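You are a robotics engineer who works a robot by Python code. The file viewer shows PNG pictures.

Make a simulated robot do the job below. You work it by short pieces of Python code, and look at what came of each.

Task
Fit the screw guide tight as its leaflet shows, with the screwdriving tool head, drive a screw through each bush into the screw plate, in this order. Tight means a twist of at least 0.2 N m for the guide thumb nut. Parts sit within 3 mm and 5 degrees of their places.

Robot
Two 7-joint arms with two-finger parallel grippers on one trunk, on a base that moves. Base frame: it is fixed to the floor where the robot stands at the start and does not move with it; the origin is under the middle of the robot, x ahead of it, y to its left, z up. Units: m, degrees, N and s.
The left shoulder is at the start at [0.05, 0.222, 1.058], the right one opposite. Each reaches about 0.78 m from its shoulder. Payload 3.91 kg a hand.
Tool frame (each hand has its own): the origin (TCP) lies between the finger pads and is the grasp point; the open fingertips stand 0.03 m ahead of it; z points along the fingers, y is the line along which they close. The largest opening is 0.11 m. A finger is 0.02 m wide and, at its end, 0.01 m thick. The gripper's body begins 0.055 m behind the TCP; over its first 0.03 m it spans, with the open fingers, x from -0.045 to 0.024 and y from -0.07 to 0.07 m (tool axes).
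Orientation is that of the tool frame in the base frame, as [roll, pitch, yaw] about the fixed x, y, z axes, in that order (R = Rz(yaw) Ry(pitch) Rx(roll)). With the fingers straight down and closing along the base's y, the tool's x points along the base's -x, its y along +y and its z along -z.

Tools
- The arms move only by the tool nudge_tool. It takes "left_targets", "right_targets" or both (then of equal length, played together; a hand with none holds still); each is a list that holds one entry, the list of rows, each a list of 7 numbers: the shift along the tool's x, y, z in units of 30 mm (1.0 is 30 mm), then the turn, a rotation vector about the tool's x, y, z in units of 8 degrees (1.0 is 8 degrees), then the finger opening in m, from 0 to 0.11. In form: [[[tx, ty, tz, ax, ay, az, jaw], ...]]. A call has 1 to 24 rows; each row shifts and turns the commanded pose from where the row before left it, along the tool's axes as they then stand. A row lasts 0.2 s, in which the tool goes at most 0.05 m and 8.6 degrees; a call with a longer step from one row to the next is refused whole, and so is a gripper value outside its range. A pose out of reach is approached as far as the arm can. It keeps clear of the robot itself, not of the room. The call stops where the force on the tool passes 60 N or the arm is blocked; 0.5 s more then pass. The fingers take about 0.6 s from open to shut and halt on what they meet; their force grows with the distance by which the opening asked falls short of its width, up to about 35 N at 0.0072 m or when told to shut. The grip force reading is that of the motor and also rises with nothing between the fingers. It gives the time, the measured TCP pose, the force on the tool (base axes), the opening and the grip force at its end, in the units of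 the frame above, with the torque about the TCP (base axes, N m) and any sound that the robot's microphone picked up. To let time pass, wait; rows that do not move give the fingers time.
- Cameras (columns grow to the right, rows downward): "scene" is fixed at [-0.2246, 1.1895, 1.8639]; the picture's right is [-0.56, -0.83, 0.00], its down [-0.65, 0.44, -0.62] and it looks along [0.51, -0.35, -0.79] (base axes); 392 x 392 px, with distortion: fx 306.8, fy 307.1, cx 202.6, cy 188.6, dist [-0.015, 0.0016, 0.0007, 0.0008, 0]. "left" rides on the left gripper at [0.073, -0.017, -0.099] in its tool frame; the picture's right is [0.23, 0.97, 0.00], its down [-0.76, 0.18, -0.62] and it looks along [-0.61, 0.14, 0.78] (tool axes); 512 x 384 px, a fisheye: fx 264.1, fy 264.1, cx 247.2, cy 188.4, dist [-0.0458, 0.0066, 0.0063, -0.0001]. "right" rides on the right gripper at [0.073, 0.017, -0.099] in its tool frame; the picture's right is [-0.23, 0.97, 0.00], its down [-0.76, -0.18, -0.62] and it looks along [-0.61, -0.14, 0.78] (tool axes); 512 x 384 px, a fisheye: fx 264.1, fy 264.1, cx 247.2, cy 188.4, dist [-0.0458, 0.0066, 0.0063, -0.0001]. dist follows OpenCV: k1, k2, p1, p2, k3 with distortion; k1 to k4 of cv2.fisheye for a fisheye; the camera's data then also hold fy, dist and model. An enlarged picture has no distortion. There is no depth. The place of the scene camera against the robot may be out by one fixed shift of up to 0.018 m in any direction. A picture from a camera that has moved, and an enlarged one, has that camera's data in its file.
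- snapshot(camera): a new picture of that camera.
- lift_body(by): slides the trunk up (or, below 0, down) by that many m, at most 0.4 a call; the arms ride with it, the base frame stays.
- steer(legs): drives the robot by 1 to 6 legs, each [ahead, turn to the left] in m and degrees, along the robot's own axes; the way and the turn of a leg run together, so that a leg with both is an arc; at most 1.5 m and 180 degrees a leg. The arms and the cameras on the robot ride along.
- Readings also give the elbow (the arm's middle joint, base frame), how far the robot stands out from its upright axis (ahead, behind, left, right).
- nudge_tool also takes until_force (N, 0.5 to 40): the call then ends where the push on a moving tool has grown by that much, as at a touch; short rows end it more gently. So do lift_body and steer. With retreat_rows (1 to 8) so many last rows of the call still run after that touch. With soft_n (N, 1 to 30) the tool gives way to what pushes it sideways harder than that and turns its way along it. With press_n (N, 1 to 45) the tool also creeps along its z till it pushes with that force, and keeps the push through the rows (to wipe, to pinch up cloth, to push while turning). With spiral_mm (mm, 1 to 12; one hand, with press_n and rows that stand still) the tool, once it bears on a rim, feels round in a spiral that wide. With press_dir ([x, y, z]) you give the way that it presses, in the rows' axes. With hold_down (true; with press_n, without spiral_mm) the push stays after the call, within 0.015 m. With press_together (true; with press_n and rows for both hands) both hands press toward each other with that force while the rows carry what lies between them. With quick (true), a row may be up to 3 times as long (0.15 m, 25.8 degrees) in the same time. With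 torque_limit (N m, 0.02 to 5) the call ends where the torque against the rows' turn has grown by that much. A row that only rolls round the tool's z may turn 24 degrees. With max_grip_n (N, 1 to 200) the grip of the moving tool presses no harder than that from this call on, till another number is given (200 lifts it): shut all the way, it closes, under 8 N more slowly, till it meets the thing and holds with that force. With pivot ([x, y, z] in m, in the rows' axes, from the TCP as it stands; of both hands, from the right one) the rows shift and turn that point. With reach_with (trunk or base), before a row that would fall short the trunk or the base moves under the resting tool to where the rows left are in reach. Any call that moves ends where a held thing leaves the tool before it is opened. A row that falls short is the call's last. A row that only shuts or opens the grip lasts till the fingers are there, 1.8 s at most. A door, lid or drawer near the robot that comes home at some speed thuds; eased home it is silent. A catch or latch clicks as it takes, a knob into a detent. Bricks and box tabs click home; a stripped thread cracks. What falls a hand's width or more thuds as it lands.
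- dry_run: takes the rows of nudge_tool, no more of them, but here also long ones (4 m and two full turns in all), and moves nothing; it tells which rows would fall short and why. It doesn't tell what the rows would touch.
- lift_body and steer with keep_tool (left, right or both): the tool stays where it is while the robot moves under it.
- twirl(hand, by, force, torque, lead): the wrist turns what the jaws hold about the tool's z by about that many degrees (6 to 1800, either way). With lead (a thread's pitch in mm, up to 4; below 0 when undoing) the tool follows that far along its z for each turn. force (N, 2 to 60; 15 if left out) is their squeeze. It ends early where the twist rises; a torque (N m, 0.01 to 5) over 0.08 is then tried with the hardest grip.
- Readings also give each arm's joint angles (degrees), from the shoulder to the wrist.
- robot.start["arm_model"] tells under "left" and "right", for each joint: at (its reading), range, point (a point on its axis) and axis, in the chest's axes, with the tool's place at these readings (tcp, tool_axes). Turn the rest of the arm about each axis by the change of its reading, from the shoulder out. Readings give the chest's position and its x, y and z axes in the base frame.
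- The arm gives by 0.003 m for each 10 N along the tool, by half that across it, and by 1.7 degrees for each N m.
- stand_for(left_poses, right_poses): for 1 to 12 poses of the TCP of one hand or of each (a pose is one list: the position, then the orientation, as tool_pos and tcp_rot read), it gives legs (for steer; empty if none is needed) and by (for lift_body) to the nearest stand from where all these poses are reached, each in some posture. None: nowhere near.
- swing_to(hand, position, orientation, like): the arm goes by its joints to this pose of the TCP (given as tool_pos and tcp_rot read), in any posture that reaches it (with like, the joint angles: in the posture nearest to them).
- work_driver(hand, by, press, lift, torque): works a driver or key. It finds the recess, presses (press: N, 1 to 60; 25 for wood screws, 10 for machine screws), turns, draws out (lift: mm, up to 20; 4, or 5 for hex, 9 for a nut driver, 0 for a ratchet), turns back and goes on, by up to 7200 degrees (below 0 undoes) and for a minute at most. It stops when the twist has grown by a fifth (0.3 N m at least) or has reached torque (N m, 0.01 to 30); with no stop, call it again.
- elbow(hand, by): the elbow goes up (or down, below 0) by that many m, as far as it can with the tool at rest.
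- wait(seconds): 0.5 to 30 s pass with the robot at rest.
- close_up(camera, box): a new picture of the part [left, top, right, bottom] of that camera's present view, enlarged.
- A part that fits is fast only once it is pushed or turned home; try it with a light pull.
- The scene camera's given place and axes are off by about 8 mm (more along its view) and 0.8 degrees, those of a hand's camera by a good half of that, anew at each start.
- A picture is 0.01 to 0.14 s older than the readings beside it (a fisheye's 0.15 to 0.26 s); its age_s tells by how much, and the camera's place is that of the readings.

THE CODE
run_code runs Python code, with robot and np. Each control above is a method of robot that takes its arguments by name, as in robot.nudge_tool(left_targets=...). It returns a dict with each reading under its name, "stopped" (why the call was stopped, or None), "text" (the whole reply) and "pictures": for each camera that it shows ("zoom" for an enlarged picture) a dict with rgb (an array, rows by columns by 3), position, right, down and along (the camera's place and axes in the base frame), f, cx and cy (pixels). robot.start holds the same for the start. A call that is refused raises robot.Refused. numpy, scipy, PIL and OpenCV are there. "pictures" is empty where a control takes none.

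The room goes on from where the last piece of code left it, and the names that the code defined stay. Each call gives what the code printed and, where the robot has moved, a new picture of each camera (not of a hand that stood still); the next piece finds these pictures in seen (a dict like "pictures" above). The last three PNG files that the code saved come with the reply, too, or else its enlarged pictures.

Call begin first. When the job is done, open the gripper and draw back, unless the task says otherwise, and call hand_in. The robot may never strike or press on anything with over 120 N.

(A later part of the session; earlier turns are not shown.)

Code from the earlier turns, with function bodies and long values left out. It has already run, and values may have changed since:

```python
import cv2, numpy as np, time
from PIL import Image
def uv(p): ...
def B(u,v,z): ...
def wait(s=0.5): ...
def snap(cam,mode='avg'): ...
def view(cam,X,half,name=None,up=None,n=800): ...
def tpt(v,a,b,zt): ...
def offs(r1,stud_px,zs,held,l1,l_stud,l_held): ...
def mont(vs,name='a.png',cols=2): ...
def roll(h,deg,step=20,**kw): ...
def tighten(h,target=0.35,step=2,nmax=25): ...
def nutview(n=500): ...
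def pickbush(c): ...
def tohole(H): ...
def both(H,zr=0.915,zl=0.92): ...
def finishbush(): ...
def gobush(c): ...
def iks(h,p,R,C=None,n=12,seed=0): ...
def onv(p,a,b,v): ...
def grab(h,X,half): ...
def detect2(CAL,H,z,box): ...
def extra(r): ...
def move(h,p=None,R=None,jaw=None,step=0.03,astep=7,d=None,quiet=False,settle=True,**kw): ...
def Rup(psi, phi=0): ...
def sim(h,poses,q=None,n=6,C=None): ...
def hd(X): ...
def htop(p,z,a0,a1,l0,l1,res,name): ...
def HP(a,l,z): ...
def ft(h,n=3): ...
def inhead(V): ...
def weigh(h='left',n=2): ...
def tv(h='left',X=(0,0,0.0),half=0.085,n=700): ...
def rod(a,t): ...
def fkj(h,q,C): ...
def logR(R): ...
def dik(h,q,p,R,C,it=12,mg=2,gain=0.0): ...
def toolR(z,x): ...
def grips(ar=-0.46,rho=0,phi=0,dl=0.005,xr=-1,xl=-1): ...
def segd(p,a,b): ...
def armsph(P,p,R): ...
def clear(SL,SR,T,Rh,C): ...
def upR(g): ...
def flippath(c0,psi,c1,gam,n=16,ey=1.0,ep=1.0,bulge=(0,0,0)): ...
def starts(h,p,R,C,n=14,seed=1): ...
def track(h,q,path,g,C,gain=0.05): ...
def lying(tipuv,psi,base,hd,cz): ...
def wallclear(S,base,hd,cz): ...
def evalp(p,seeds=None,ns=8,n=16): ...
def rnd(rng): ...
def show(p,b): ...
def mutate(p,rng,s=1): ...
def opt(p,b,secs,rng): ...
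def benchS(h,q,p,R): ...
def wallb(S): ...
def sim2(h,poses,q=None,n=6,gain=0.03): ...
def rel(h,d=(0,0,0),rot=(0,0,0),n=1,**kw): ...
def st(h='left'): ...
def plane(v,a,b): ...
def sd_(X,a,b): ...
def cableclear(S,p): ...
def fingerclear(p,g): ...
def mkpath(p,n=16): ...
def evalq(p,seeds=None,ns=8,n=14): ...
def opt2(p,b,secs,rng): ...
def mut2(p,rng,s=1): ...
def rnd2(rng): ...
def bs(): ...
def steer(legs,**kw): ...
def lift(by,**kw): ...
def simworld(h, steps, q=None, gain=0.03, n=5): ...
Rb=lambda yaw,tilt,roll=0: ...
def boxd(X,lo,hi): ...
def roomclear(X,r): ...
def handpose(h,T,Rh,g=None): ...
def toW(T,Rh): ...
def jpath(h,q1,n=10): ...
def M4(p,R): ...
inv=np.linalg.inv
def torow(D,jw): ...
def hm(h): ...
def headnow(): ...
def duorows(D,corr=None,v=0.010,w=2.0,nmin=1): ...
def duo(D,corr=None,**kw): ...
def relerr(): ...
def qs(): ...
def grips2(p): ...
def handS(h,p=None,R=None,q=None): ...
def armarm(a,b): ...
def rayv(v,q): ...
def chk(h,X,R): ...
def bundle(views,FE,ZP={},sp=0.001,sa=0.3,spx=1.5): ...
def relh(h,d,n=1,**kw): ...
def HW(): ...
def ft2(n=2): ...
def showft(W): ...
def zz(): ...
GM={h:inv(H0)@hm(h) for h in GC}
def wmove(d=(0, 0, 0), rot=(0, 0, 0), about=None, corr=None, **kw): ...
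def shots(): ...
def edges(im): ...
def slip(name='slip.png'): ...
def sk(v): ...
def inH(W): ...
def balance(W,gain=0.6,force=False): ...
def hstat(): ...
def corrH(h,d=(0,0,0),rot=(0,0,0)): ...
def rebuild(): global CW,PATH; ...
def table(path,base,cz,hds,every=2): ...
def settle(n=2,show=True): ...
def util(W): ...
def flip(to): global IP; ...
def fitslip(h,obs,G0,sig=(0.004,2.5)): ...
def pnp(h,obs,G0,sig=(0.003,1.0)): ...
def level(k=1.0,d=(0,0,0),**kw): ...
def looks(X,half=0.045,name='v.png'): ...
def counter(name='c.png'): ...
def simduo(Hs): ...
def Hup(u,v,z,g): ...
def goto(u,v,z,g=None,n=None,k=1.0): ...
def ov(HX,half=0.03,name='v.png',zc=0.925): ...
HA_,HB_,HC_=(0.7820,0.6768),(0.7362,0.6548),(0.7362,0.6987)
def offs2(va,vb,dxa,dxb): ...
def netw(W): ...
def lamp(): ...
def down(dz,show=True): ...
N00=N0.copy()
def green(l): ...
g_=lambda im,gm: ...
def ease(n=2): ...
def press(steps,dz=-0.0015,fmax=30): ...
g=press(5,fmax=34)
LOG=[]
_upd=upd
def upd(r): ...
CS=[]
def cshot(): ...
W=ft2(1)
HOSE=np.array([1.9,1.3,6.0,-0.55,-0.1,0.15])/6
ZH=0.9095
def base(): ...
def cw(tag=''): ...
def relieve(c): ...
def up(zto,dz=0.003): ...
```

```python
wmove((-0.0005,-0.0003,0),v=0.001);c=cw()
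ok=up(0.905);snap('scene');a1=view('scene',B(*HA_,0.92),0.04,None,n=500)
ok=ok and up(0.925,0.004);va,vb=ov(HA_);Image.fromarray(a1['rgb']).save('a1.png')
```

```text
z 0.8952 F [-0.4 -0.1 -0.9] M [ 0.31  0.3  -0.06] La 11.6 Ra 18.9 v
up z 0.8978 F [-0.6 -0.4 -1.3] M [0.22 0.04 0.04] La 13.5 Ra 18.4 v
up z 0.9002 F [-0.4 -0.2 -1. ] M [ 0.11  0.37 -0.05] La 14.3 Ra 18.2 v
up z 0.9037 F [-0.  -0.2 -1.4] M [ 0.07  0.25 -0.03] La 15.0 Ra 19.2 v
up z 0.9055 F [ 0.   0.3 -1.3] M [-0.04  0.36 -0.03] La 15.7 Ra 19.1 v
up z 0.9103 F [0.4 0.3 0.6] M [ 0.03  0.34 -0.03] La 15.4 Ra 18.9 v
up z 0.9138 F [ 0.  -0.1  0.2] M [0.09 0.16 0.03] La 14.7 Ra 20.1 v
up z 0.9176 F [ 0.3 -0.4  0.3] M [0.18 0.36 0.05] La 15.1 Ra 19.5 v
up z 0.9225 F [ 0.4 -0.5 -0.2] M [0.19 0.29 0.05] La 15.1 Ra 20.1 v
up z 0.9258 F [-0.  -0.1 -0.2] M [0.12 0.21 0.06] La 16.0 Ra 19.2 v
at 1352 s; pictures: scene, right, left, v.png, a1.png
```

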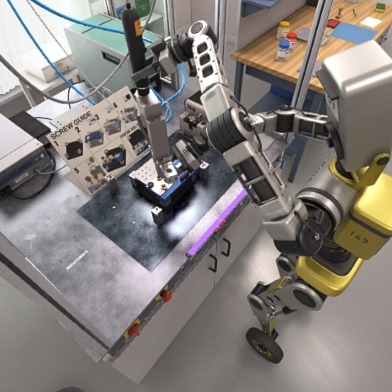

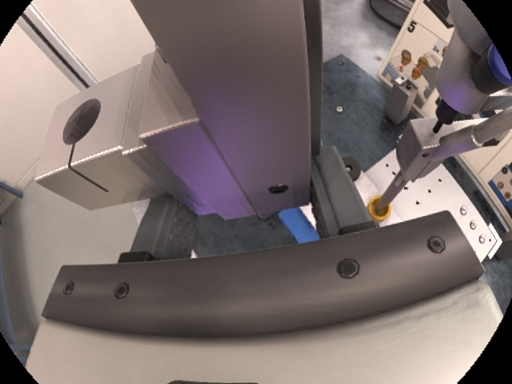

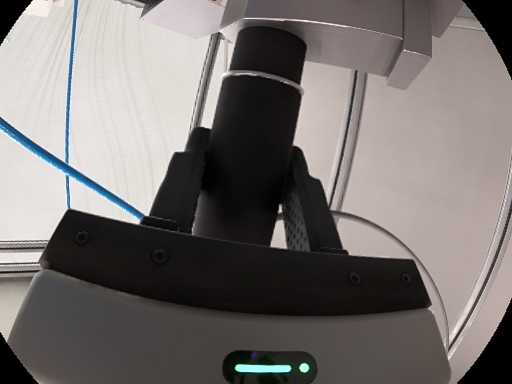

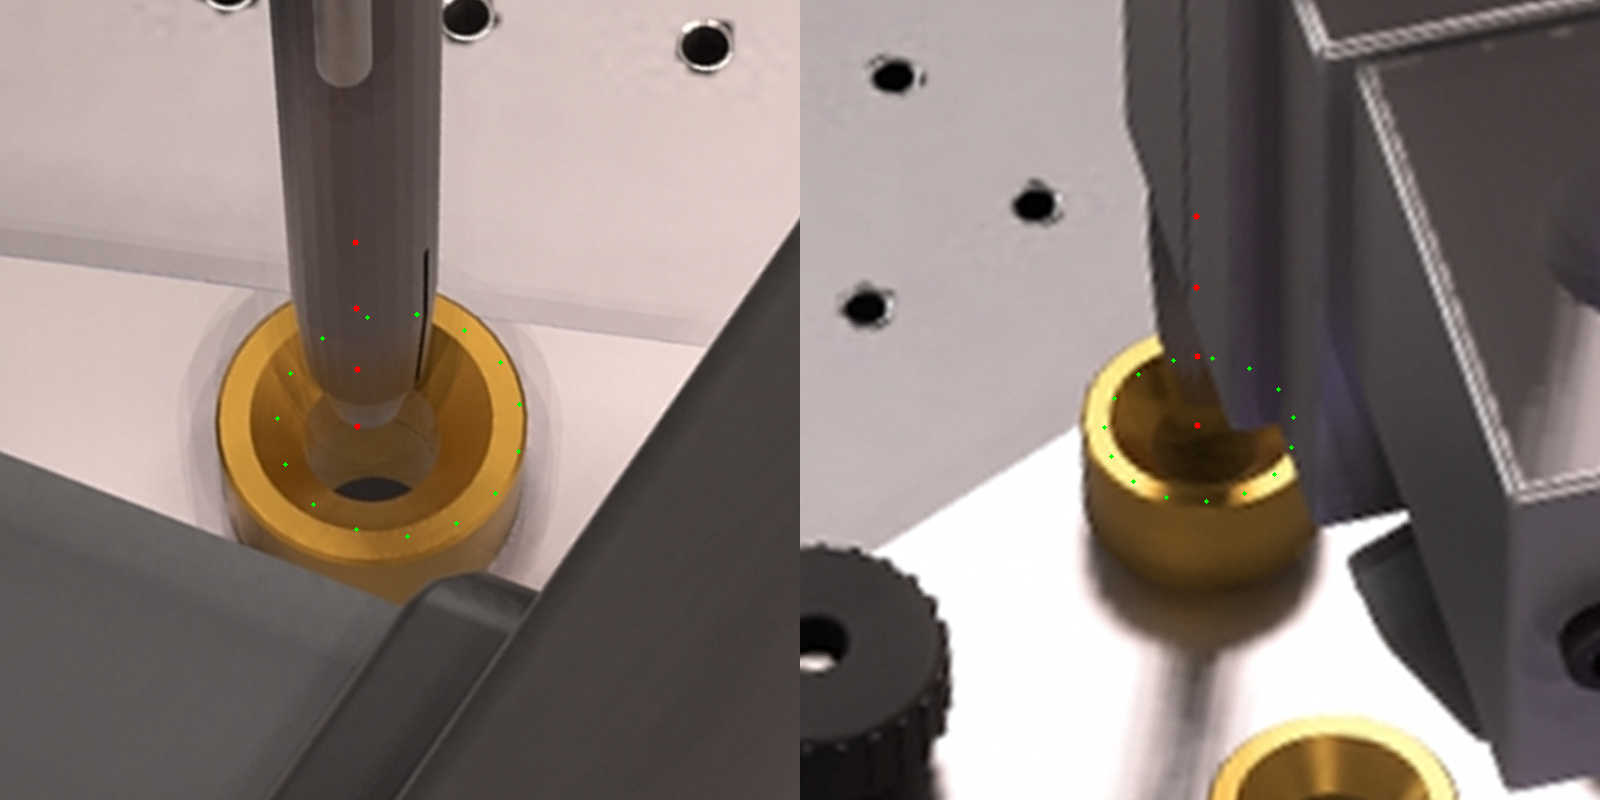

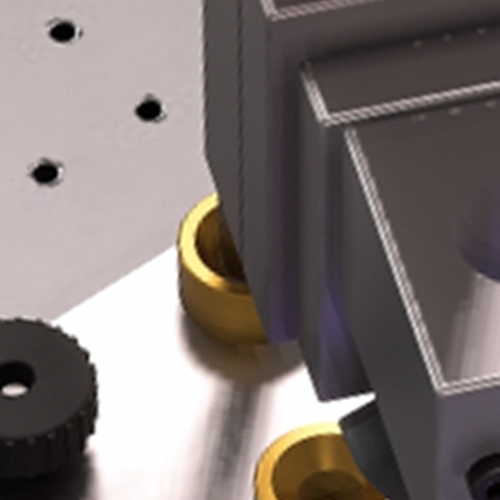

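```python
lift(0.013);W=settle(1);hstat()
d=np.array(HC_)-np.array(HA_)
for i in range(2):
    wmove((d[0]/2,d[1]/2,0),v=0.005);W=settle(1)
hstat();lift(-0.0095);wait(0.5);hstat()
va,vb=ov(HC_)
print('barrel',uv((hm('left')@inv(GM['left'])@[-0.455,0,0,1])[:3]))
```

```text
L F[15.4  3.2 -1.1] M[-0.01 -0.1  -0.05] w0.0401  R F[19.4 -2.8  0.4] M[ 0.04 -0.02  0.18] w0.0489 sum [ -0.    0.3 -34.7]
  tip [0.7768 0.6777 0.9387] pitch 89.3 yaw -115.8 lz -0.9 cz 1.213 L[ 132    1 -118   44 -103   88 -108] R[  76    3  -79   71 -103   34   -3] [-0.7  0.8  5.6] [-0.5 -1.1 -1.7]
L F[16.1  2.6 -0.7] M[-0.03 -0.1  -0.12] w0.0401  R F[18.5 -2.1  0.7] M[0.05 0.06 0.17] w0.0489 sum [ -0.2  -0.1 -34.6]
L F[16.1  3.  -0.8] M[-0.03 -0.11 -0.04] w0.0401  R F[18.8 -2.2  0.4] M[-0.04  0.04  0.14] w0.0489 sum [  0.2   0.  -34.9]
  tip [0.7316 0.7014 0.939 ] pitch 89.5 yaw -115.8 lz -1.1 cz 1.213 L[ 139   11 -117   65 -102   92 -100] R[  75    3  -81   80 -117   35   14] [0.4 1.5 5.7] [-0.6 -1.6 -1.9]
  tip [0.7329 0.7003 0.9302] pitch 89.4 yaw -115.8 lz -0.8 cz 1.208 L[ 139   12 -117   66 -102   92  -99] R[  75    3  -81   80 -118   34   14] [ 0.  -0.5  5. ] [-0.6 -1.6 -2. ]
barrel [0.7404 0.7018 1.3845]
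at 1363 s; pictures: scene, right, left, v.png
```

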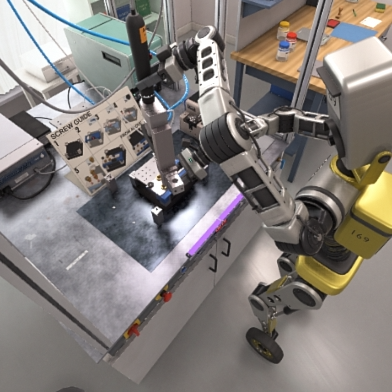

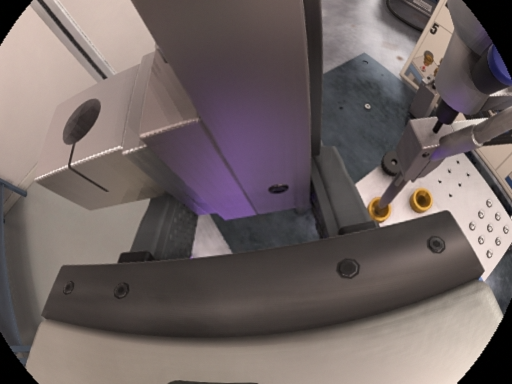

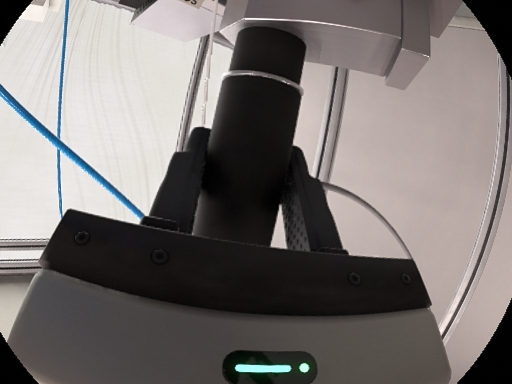

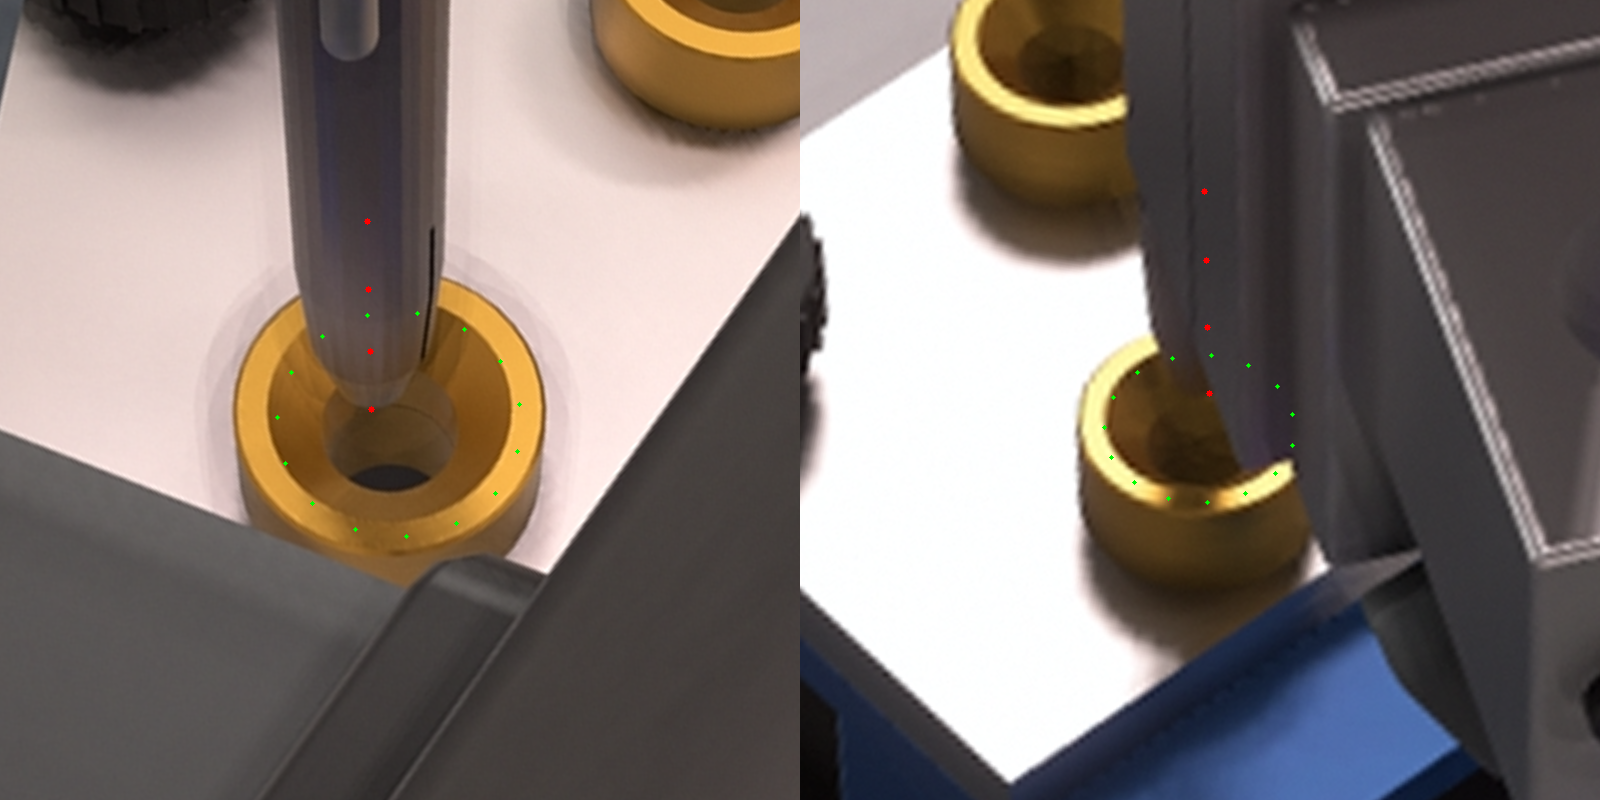

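```python
wmove((0,-0.0014,-0.004),(0.2,-0.25,0),about=(0,0,0),v=0.002);W=ft2(1);showft(W);hstat()
va,vb=ov(HC_)
print('barrel',uv((hm('left')@inv(GM['left'])@[-0.455,0,0,1])[:3]))
```

```text
L F[14.   3.2 -1.4] M[-0.02 -0.16 -0.06] w0.0401  R F[20.8 -3.3  1. ] M[0.03 0.24 0.18] w0.0489 sum [ -0.4   0.4 -34.8]
  tip [0.7317 0.6992 0.9267] pitch 89.7 yaw -115.7 lz -0.9 cz 1.208 L[ 139   12 -117   66 -103   92  -98] R[  74    3  -81   80 -118   34   14] [-1.7  1.1  5.9] [-0.5 -1.6 -2. ]
barrel [0.7388 0.6979 1.3824]
at 1365 s; pictures: scene, right, left, v.png
```

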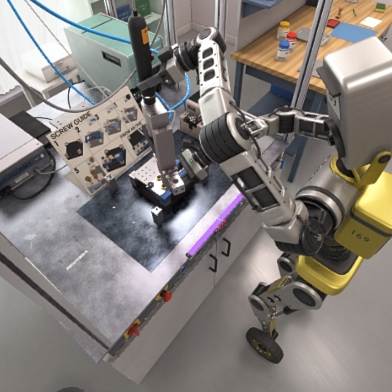

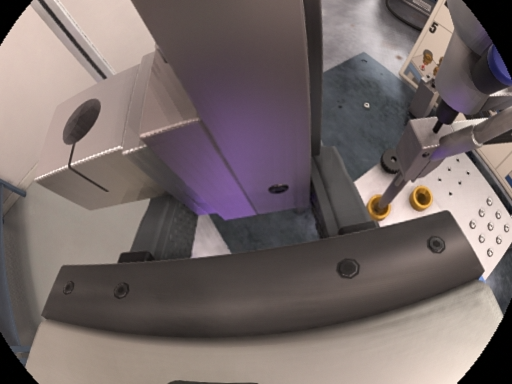

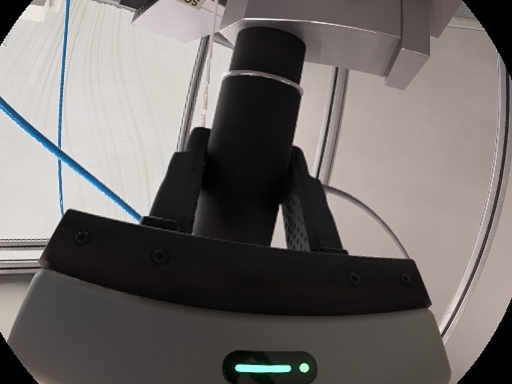

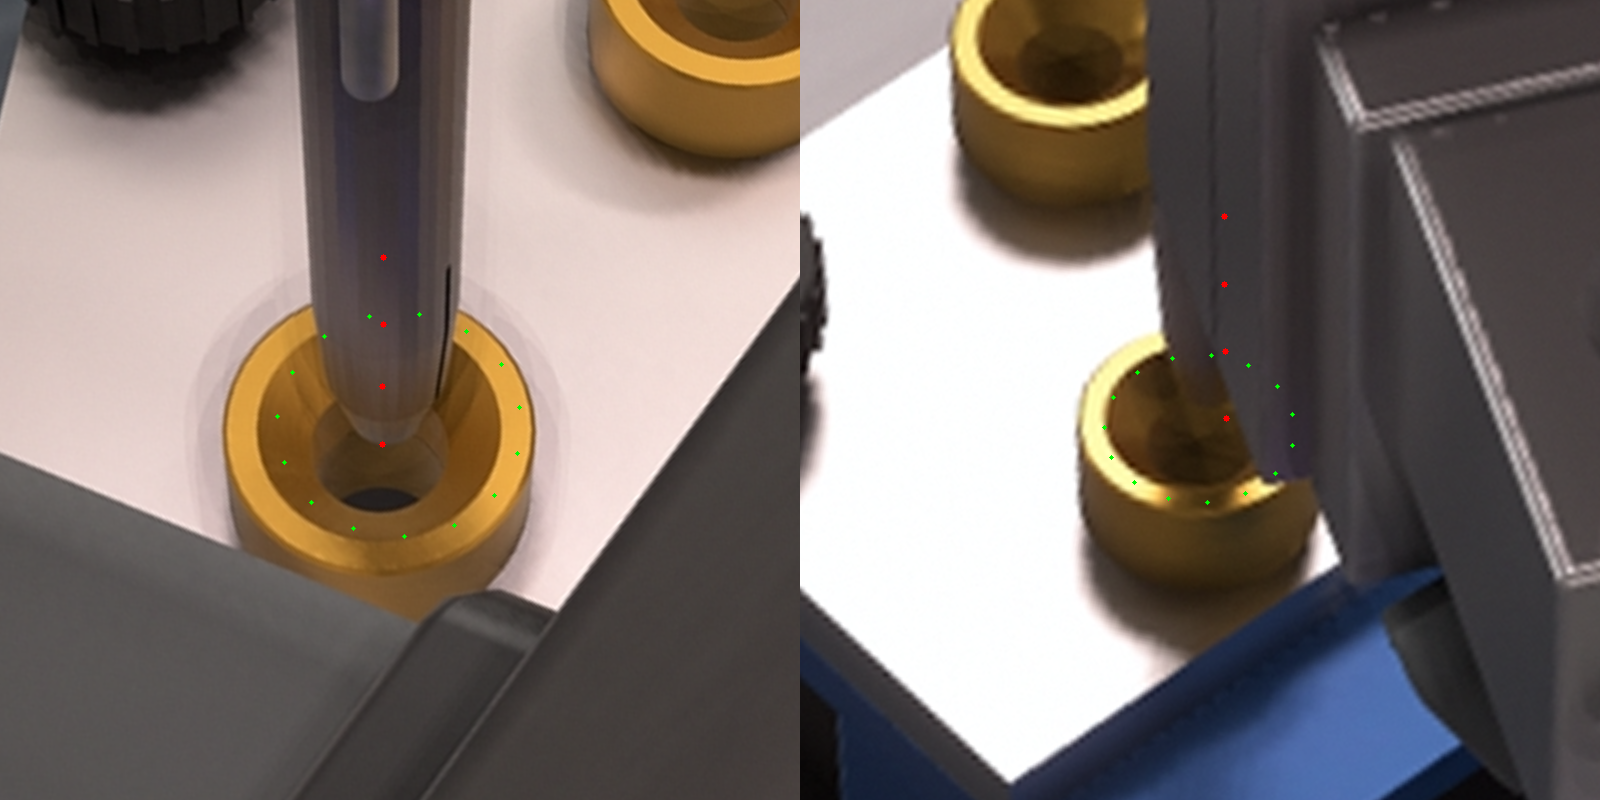

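```python
N00=netw(ft2(4));print(N00.round(2))
HOSE=np.array([0.2,0.17,1.0,-0.075,0.0,0.022]);ZH=0.911
def base(): return N00+HOSE*max(0,(ZH-headnow()[2,3])*430)
def dn(zto,dz=-0.003,fmax=8):
    while headnow()[2,3]>zto:
        lift(dz);c=relieve(cw('down'))
        if c[2]>fmax or np.abs(c[:2]).max()>7: print('HALT');return False
    return True
dn(0.894);va,vb=ov(HC_)
```

```text
[ -0.06   0.19 -34.56  -0.45  -0.93   0.06]
down z 0.9243 F [-0.4  0.4 -0.7] M [-0.1  -0.15 -0.09] La 14.9 Ra 20.4 v
down z 0.9210 F [-0.3  0.1 -0.1] M [-0.1  -0.01 -0.03] La 14.4 Ra 20.3 v
down z 0.9185 F [-0.   0.1  0.7] M [-0.02 -0.03  0.  ] La 14.1 Ra 19.8 v
down z 0.9151 F [0.1 0.7 0.3] M [-0.34 -0.09 -0.03] La 14.4 Ra 19.9 v
down z 0.9123 F [0.2 0.1 0.9] M [-0.01 -0.03  0.05] La 14.0 Ra 19.6 v
down z 0.9094 F [0.2 0.6 0.7] M [-0.2   0.02  0.02] La 14.3 Ra 18.9 v
down z 0.9073 F [ 0.2  0.3 -0.1] M [-0.09 -0.14 -0.04] La 13.5 Ra 19.6 v
down z 0.9034 F [0.2 0.  0.1] M [0.03 0.03 0.02] La 12.3 Ra 18.9 v
down z 0.9000 F [-0.2 -0.4 -4.6] M [ 0.15  0.18 -0.18] La 13.4 Ra 21.0 v
down z 0.8961 F [-0.4 -0.8 -5.4] M [ 0.53  0.07 -0.16] La 12.9 Ra 20.6 v
down z 0.8946 F [-0.5 -0.8 -6.9] M [ 0.31 -0.08 -0.14] La 13.8 Ra 20.6 v
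down z 0.8898 F [-0.5 -0.5 -8.1] M [ 0.4   0.04 -0.21] La 13.0 Ra 20.5 v
at 1384 s; pictures: scene, right, left, v.png
```

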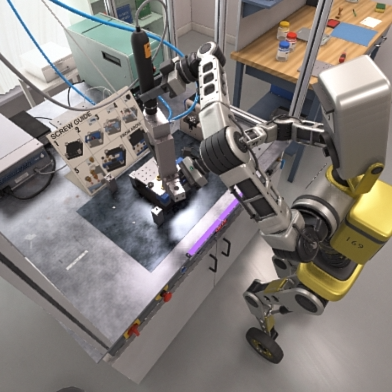

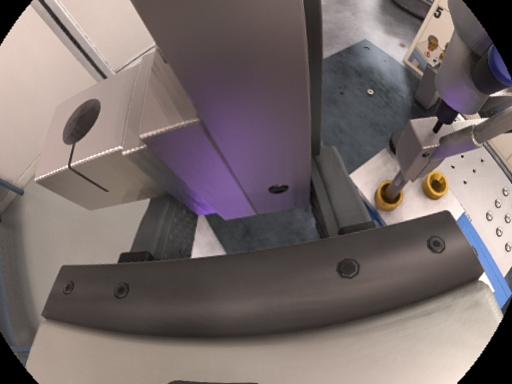

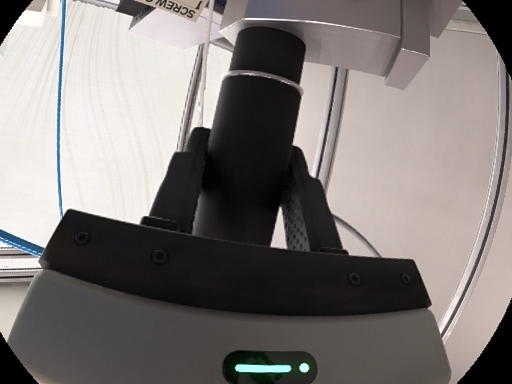

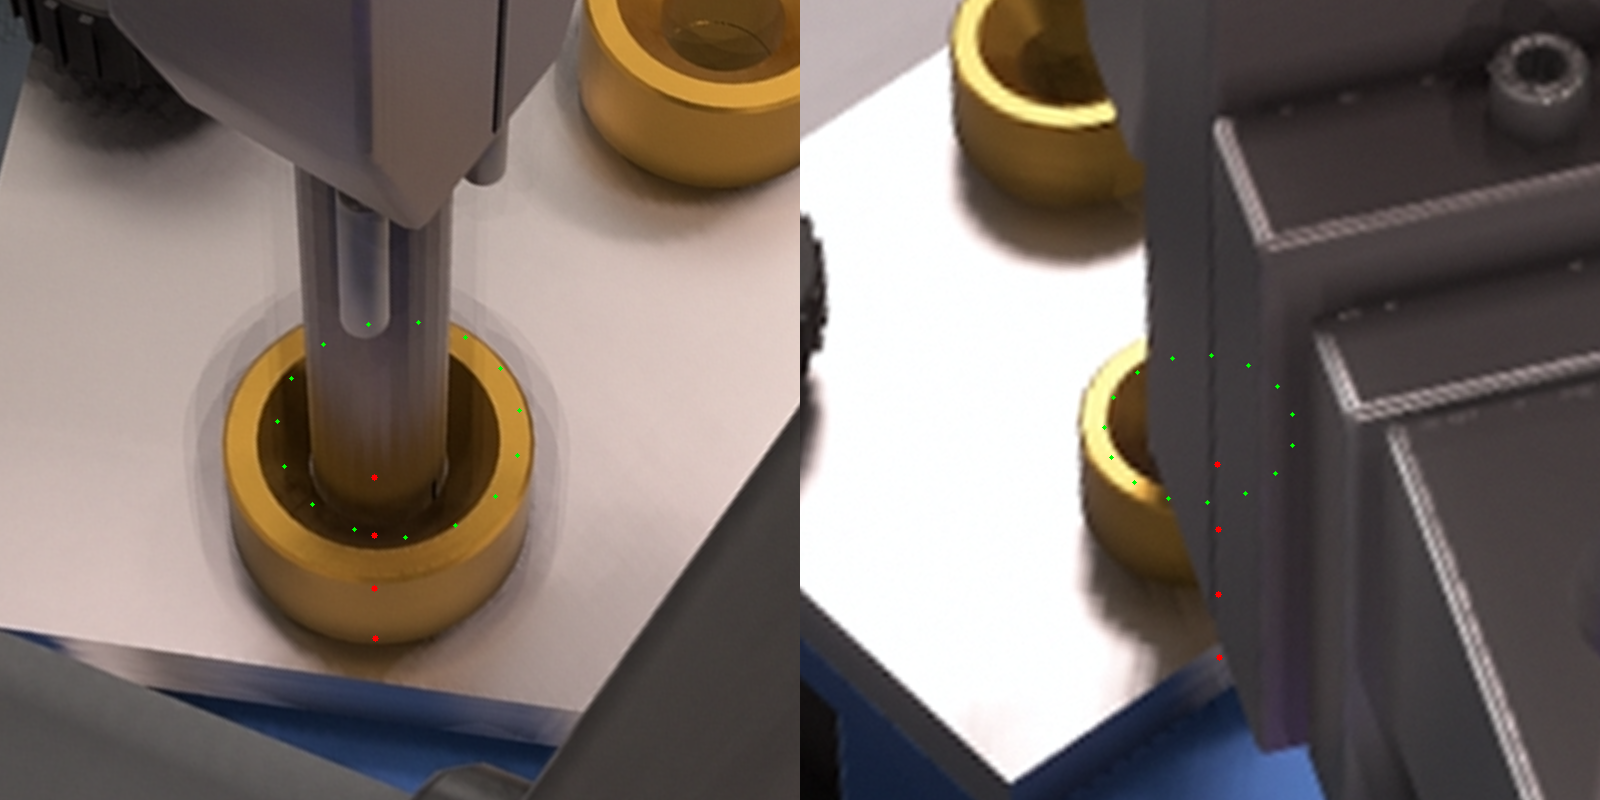

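```python
ZH=0.0;CS=[];cw()
def drive(zmin=0.878):
    for i in range(12):
        lift(-0.002);c=relieve(cw('press'))
        if green(lamp()[0]): wait(1.0);cshot()
        if headnow()[2,3]<zmin or c[2]>36 or np.abs(c[:2]).max()>8: break
    wait(2);cshot();Image.fromarray(np.hstack(CS)).save('c.png');W=ft2(1);showft(W)
drive();slip();
```

```text
z 0.8898 F [1.8 0.4 0.3] M [-0.16  0.08 -0.01] La 13.4 Ra 20.8 v
press z 0.8900 F [ 0.2 -0.1  6.3] M [-0.21  0.04  0.02] La 10.0 Ra 18.3 v
press z 0.8888 F [0.1 0.3 7.3] M [-0.29 -0.15  0.03] La 9.5 Ra 17.8 v
press z 0.8881 F [-0.3 -0.4  9.5] M [-0.13 -0.03  0.04] La 8.2 Ra 16.9 v
press z 0.8846 F [ 0.8  0.1 10.9] M [-0.31 -0.07  0.13] La 6.8 Ra 16.8 v
press z 0.8840 F [ 0.4  0.3 12.9] M [-0.41 -0.22  0.13] La 4.9 Ra 16.7 G
press z 0.8813 F [ 1.6  1.  14.4] M [-0.57  0.18  0.04] La 4.1 Ra 16.0 G
press z 0.8796 F [ 1.4  0.9 16.4] M [-0.61 -0.05  0.07] La 2.8 Ra 15.4 G
press z 0.8780 F [ 1.6  1.3 18.1] M [-0.72 -0.18  0.1 ] La 1.3 Ra 15.2 G
  ease z 0.8781 F [ 3.5  0.9 18.1] M [-0.53  0.79  0.07] La 1.4 Ra 15.0 G
press z 0.8775 F [ 1.5  1.  19.1] M [-0.71 -0.15  0.06] La 0.7 Ra 14.8 G
  ease z 0.8774 F [ 3.1  0.5 20.6] M [-0.3   0.54 -0.03] La -0.4 Ra 14.3 G
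L F[-0.1  2.2 -1.4] M[-0.03  0.    0.03] w0.0401  R F[14.6 -0.4 -0.9] M[-0.08 -0.1   0.31] w0.0489 sum [  2.5   1.4 -14.5]
at 1405 s; pictures: scene, right, left, c.png, slip.png
```

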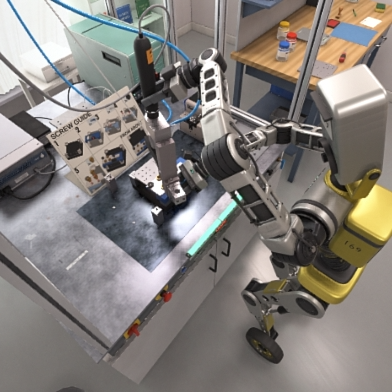

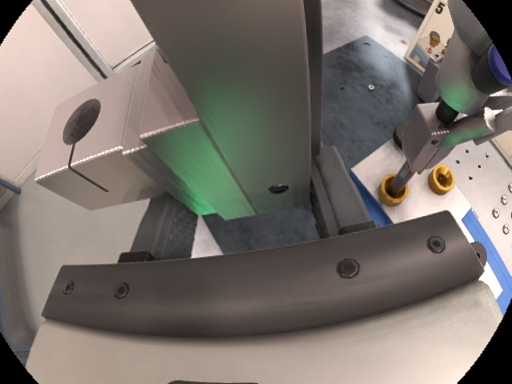

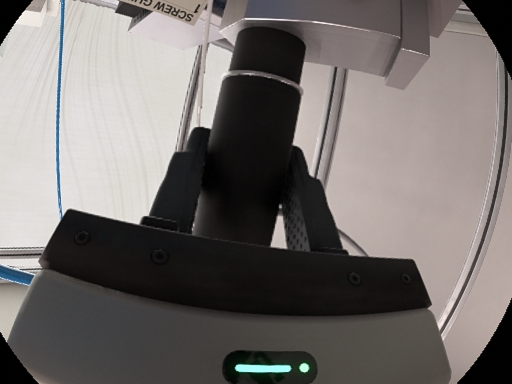

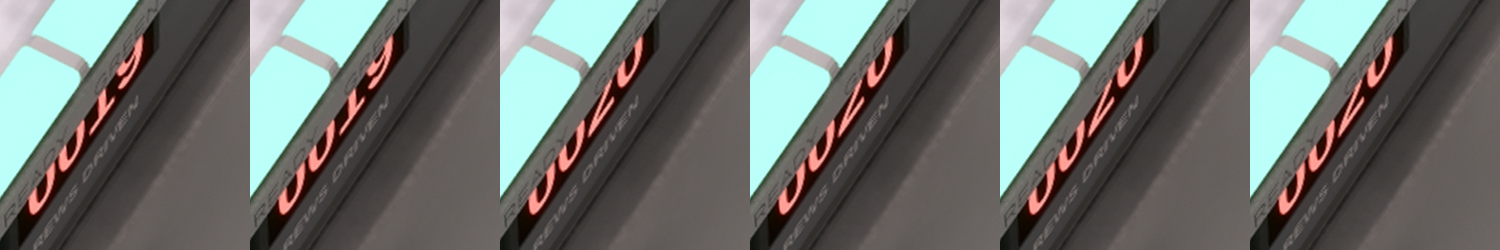

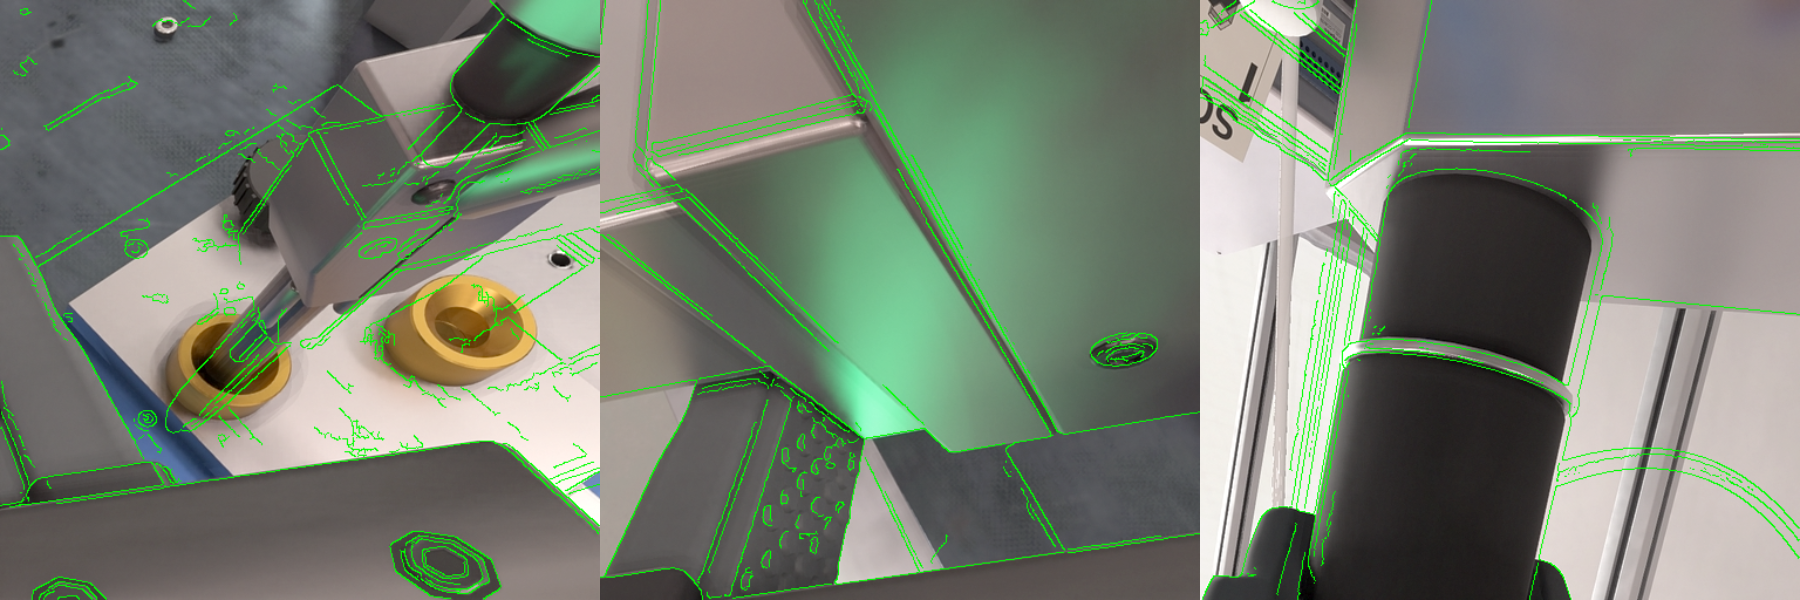

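```python
ok=up(0.90);ok=ok and up(0.925,0.004);va,vb=ov(HC_);counter();
```

```text
up z 0.8800 F [ 0.8  0.8 16.3] M [-0.66 -0.14  0.09] La 2.8 Ra 15.5 G
up z 0.8823 F [ 2.1 -0.  14.1] M [-0.23 -0.01  0.  ] La 3.4 Ra 17.0 G
up z 0.8840 F [ 1.3  0.4 11.1] M [-0.32 -0.24 -0.02] La 5.7 Ra 17.7 v
up z 0.8871 F [ 1.5 -0.3  9.1] M [-0.11  0.02  0.06] La 7.6 Ra 17.8 v
up z 0.8899 F [0.6 0.  6.2] M [-0.26  0.05  0.02] La 9.7 Ra 18.6 v
up z 0.8900 F [0.7 0.2 0.4] M [-0.08  0.01 -0.1 ] La 13.1 Ra 21.0 v
up z 0.8933 F [ 1.1 -0.1 -0.1] M [-0.02 -0.12 -0.03] La 13.4 Ra 21.2 v
up z 0.8961 F [ 0.6 -0.7 -0.1] M [ 0.07  0.08 -0.02] La 12.7 Ra 22.0 v
up z 0.8981 F [ 0.2 -0.9 -0.4] M [ 0.03 -0.05  0.02] La 13.3 Ra 21.7 v
up z 0.9015 F [ 0.3 -0.1 -0.4] M [-0.16  0.01 -0.05] La 13.6 Ra 21.4 v
up z 0.9056 F [-0.  -0.3 -0.4] M [-0.04 -0.08 -0.  ] La 13.7 Ra 21.2 v
up z 0.9104 F [-0.7 -0.4 -0.7] M [ 0.07 -0.21  0.09] La 13.5 Ra 21.7 v
up z 0.9137 F [ 0.3  0.6 -0.8] M [-0.15 -0.08 -0.12] La 13.5 Ra 21.8 v
up z 0.9189 F [-0.1 -0.  -0.3] M [-0.09 -0.09 -0.01] La 13.4 Ra 21.5 v
up z 0.9214 F [-0.1 -0.  -0.4] M [ 0.01 -0.04 -0.  ] La 13.5 Ra 21.4 v
up z 0.9264 F [-0.1 -0.3 -0.2] M [ 0.12 -0.05 -0.04] La 12.9 Ra 21.8 v
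at 1428 s; pictures: scene, right, left, v.png, c.png
```

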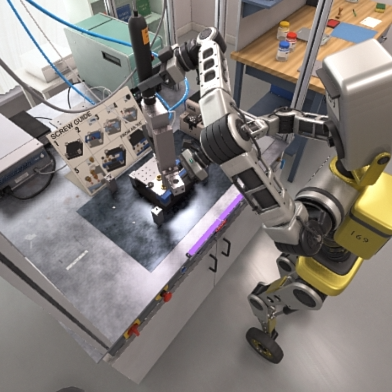

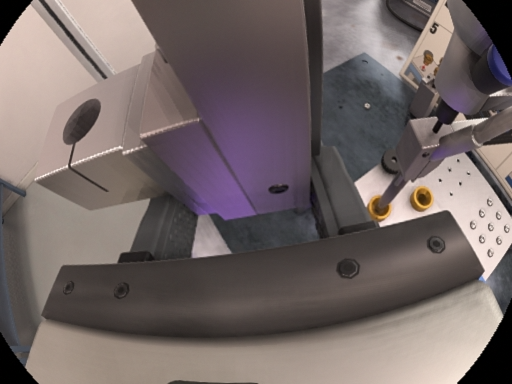

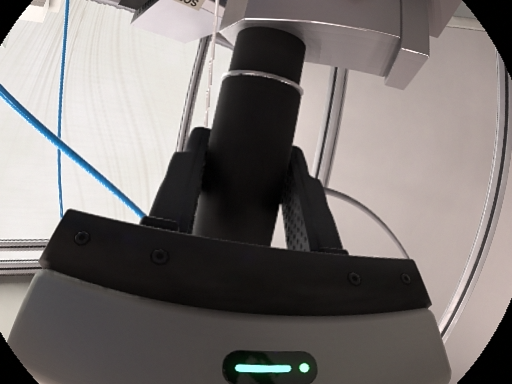

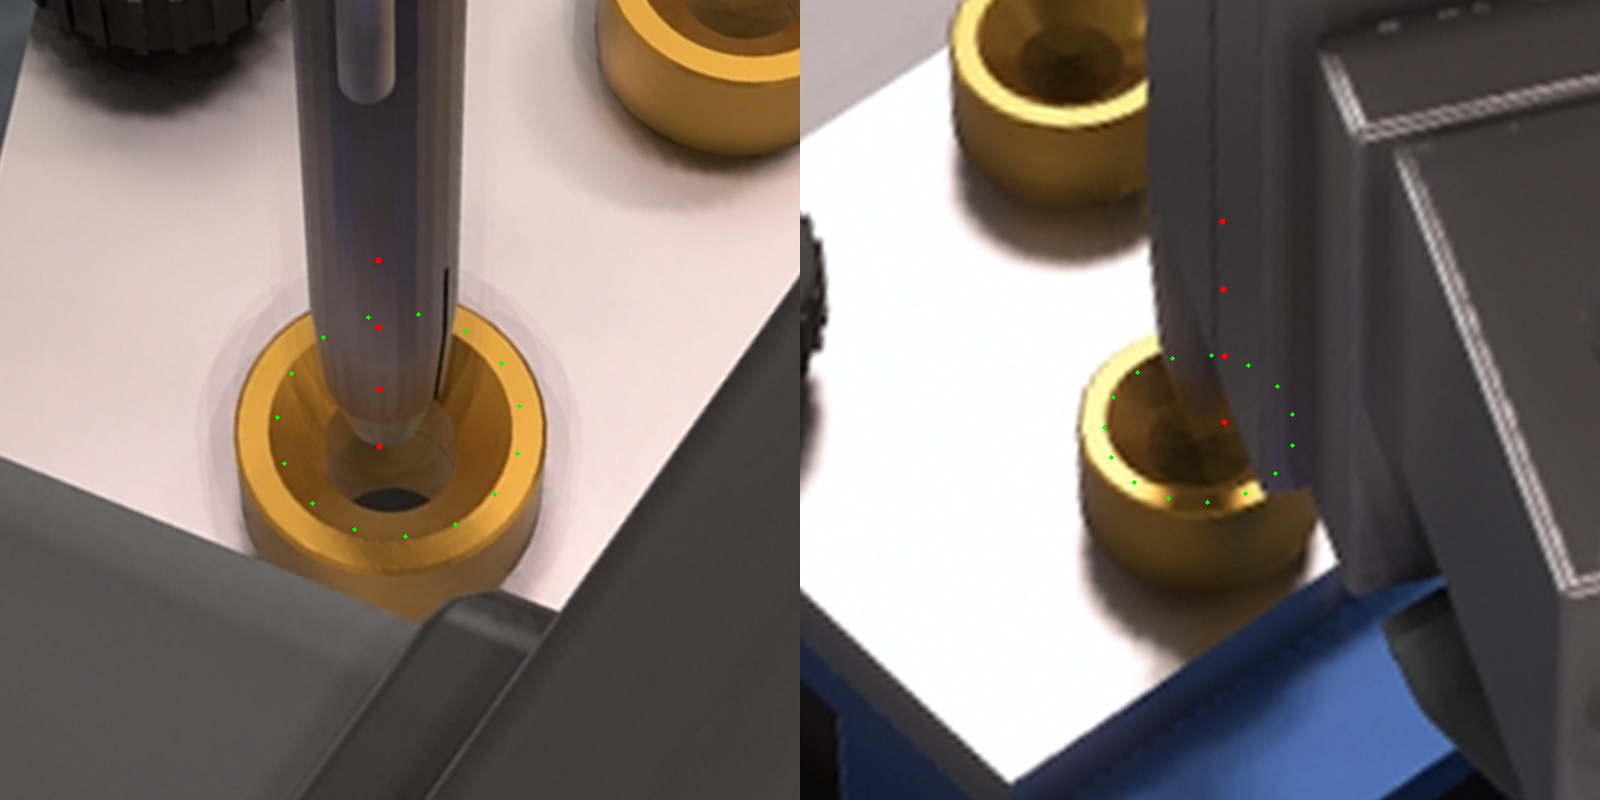

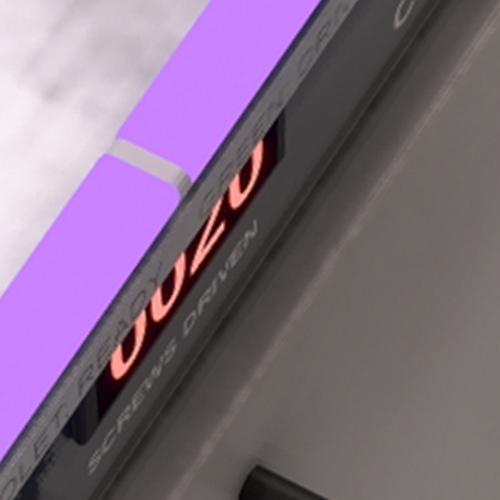

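```python
lift(0.013);W=settle(1)
d=np.array(HB_)-np.array(HC_)+[0.0003,-0.0006]
for i in range(2):
    wmove((d[0]/2,d[1]/2,0),v=0.005);W=settle(1)
hstat();lift(-0.0105);wait(0.5);hstat()
va,vb=ov(HB_)
print('barrel',uv((hm('left')@inv(GM['left'])@[-0.455,0,0,1])[:3]));bs()
```

```text
L F[13.4  2.8 -0.4] M[-0.04 -0.08 -0.12] w0.0401  R F[21.  -2.7  0.2] M[ 0.   -0.03 -0.02] w0.0489 sum [ -0.1   0.1 -34.4]
L F[13.8  3.4 -1.5] M[ 0.   -0.08  0.03] w0.0401  R F[21.1 -3.4  1.3] M[0.02 0.15 0.12] w0.0489 sum [  0.    0.3 -34.9]
L F[13.3  2.9 -1.4] M[ 0.   -0.07 -0.03] w0.0401  R F[21.7 -3.   0.6] M[ 0.02  0.02 -0.03] w0.0489 sum [ -0.2   0.8 -35. ]
  tip [0.7324 0.6543 0.9401] pitch 89.6 yaw -115.8 lz -0.7 cz 1.221 L[ 137    4 -116   58 -101   94  -99] R[  74   11  -81   88 -116   34   12] [-0.6  0.1  5.9] [-0.6 -1.9 -2.3]
  tip [0.7319 0.6559 0.9297] pitch 89.8 yaw -115.7 lz -0.8 cz 1.211 L[ 137    4 -116   58 -101   94  -99] R[  74   11  -81   88 -116   34   12] [-1.7  0.6  6.5] [-0.5 -2.1 -2.3]
barrel [0.7382 0.6542 1.3852]
base [0.1359 0.554 ] hd -3.0 chest z 1.2112 elL [0.41  0.758 1.42 ] elR [0.456 0.269 1.129] L [0.729 0.649 1.39 ] R [0.639 0.688 1.057]
at 1437 s; pictures: scene, right, left, v.png
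```

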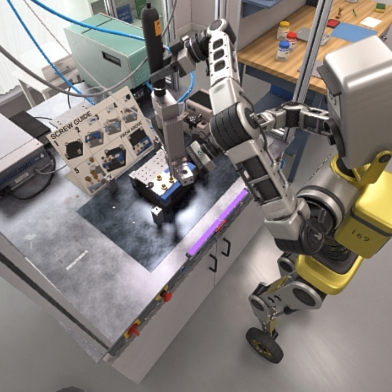

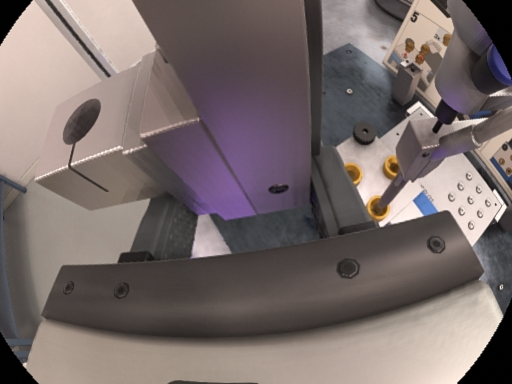

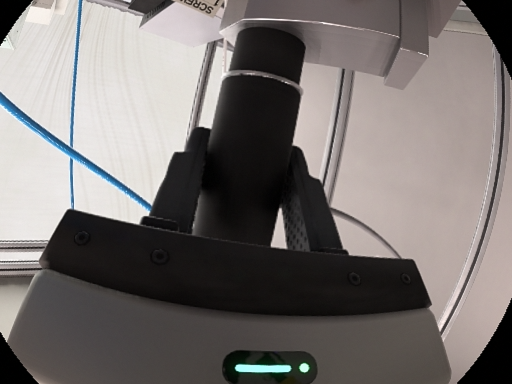

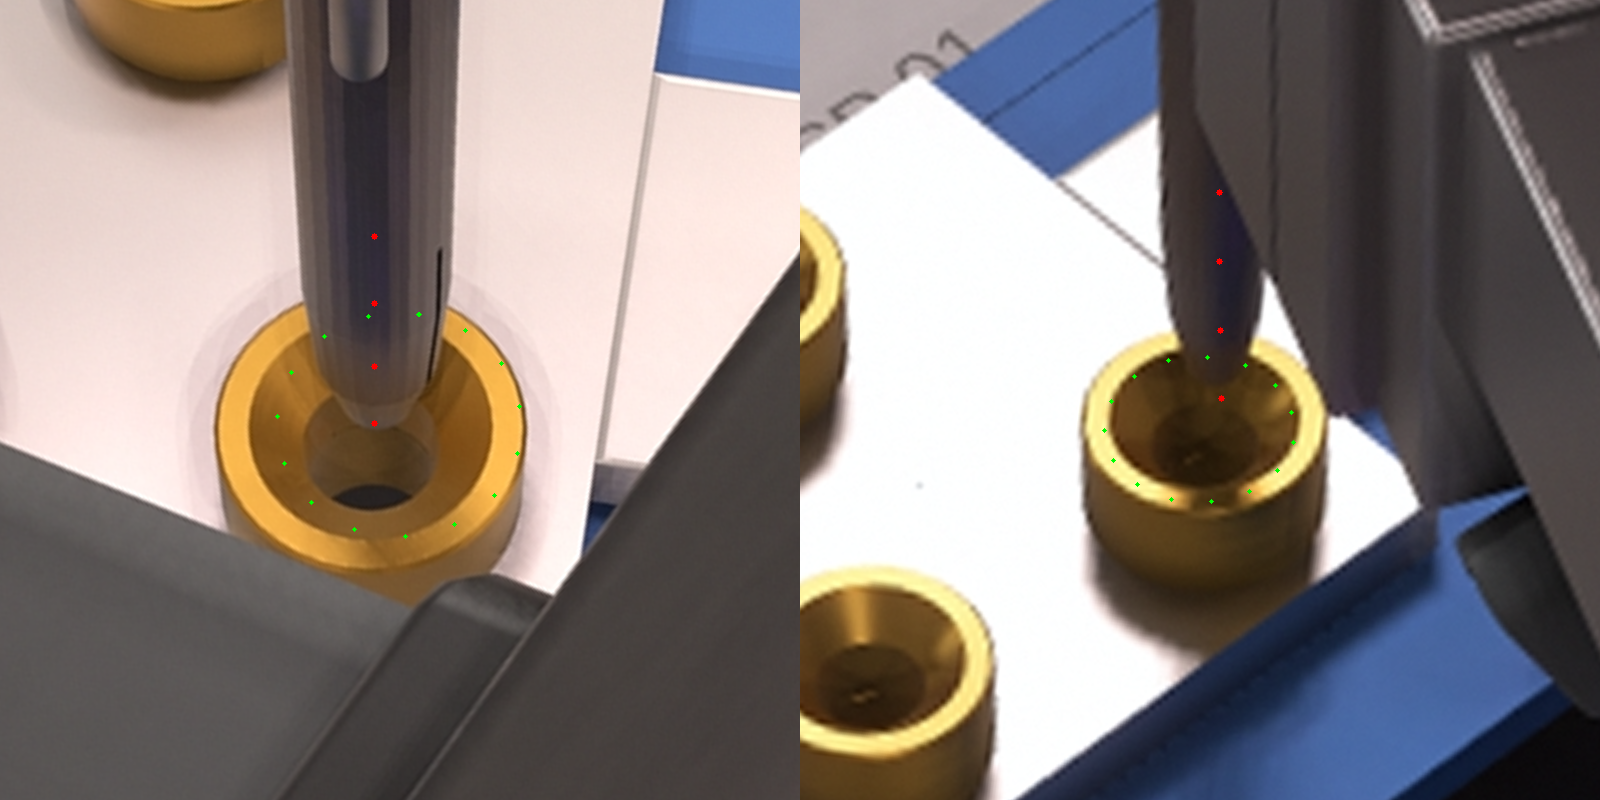

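```python
wmove((0.0006,0.0004,-0.003),v=0.002);N00=netw(ft2(4));print(N00.round(2));hstat()
ZH=0.0
dn(0.899,fmax=6);va,vb=ov(HB_)
```

```text
[  0.02  -0.24 -34.71  -0.33  -0.9    0.07]
  tip [0.7325 0.6556 0.9271] pitch 89.8 yaw -115.8 lz -0.8 cz 1.211 L[ 137    4 -116   59 -101   94  -98] R[  74   11  -81   87 -116   34   12] [-0.2  1.2  5.9] [-0.6 -2.2 -2.4]
down z 0.9244 F [-0.7  0.6  0.1] M [-0.15 -0.18 -0.02] La 14.9 Ra 19.6 v
down z 0.9214 F [-0.2 -0.  -0.3] M [ 0.01 -0.01  0.02] La 15.0 Ra 20.0 v
down z 0.9178 F [-0.4  0.4 -0.2] M [-0.27 -0.24  0.01] La 14.8 Ra 20.0 v
down z 0.9163 F [ 0.1  1.  -0.1] M [-0.22 -0.03 -0.1 ] La 15.1 Ra 19.7 v
down z 0.9125 F [-0.2  0.9 -0.1] M [-0.35 -0.13 -0.04] La 14.7 Ra 20.1 v
down z 0.9100 F [-0.2  0.7 -0.7] M [-0.24 -0.16 -0.04] La 15.5 Ra 19.8 v
down z 0.9063 F [-0.5  0.5 -0.5] M [-0.2  -0.14 -0.04] La 15.2 Ra 20.0 v
down z 0.9032 F [-0.5  0.7 -0.5] M [-0.37 -0.22  0.04] La 15.4 Ra 19.7 v
down z 0.9008 F [-0.3  0.6 -0.1] M [-0.23 -0.14 -0.01] La 14.7 Ra 20.1 v
down z 0.8973 F [-0.9  0.4 -0.3] M [-0.22 -0.14 -0.01] La 15.3 Ra 19.7 v
at 1454 s; pictures: scene, right, left, v.png
```

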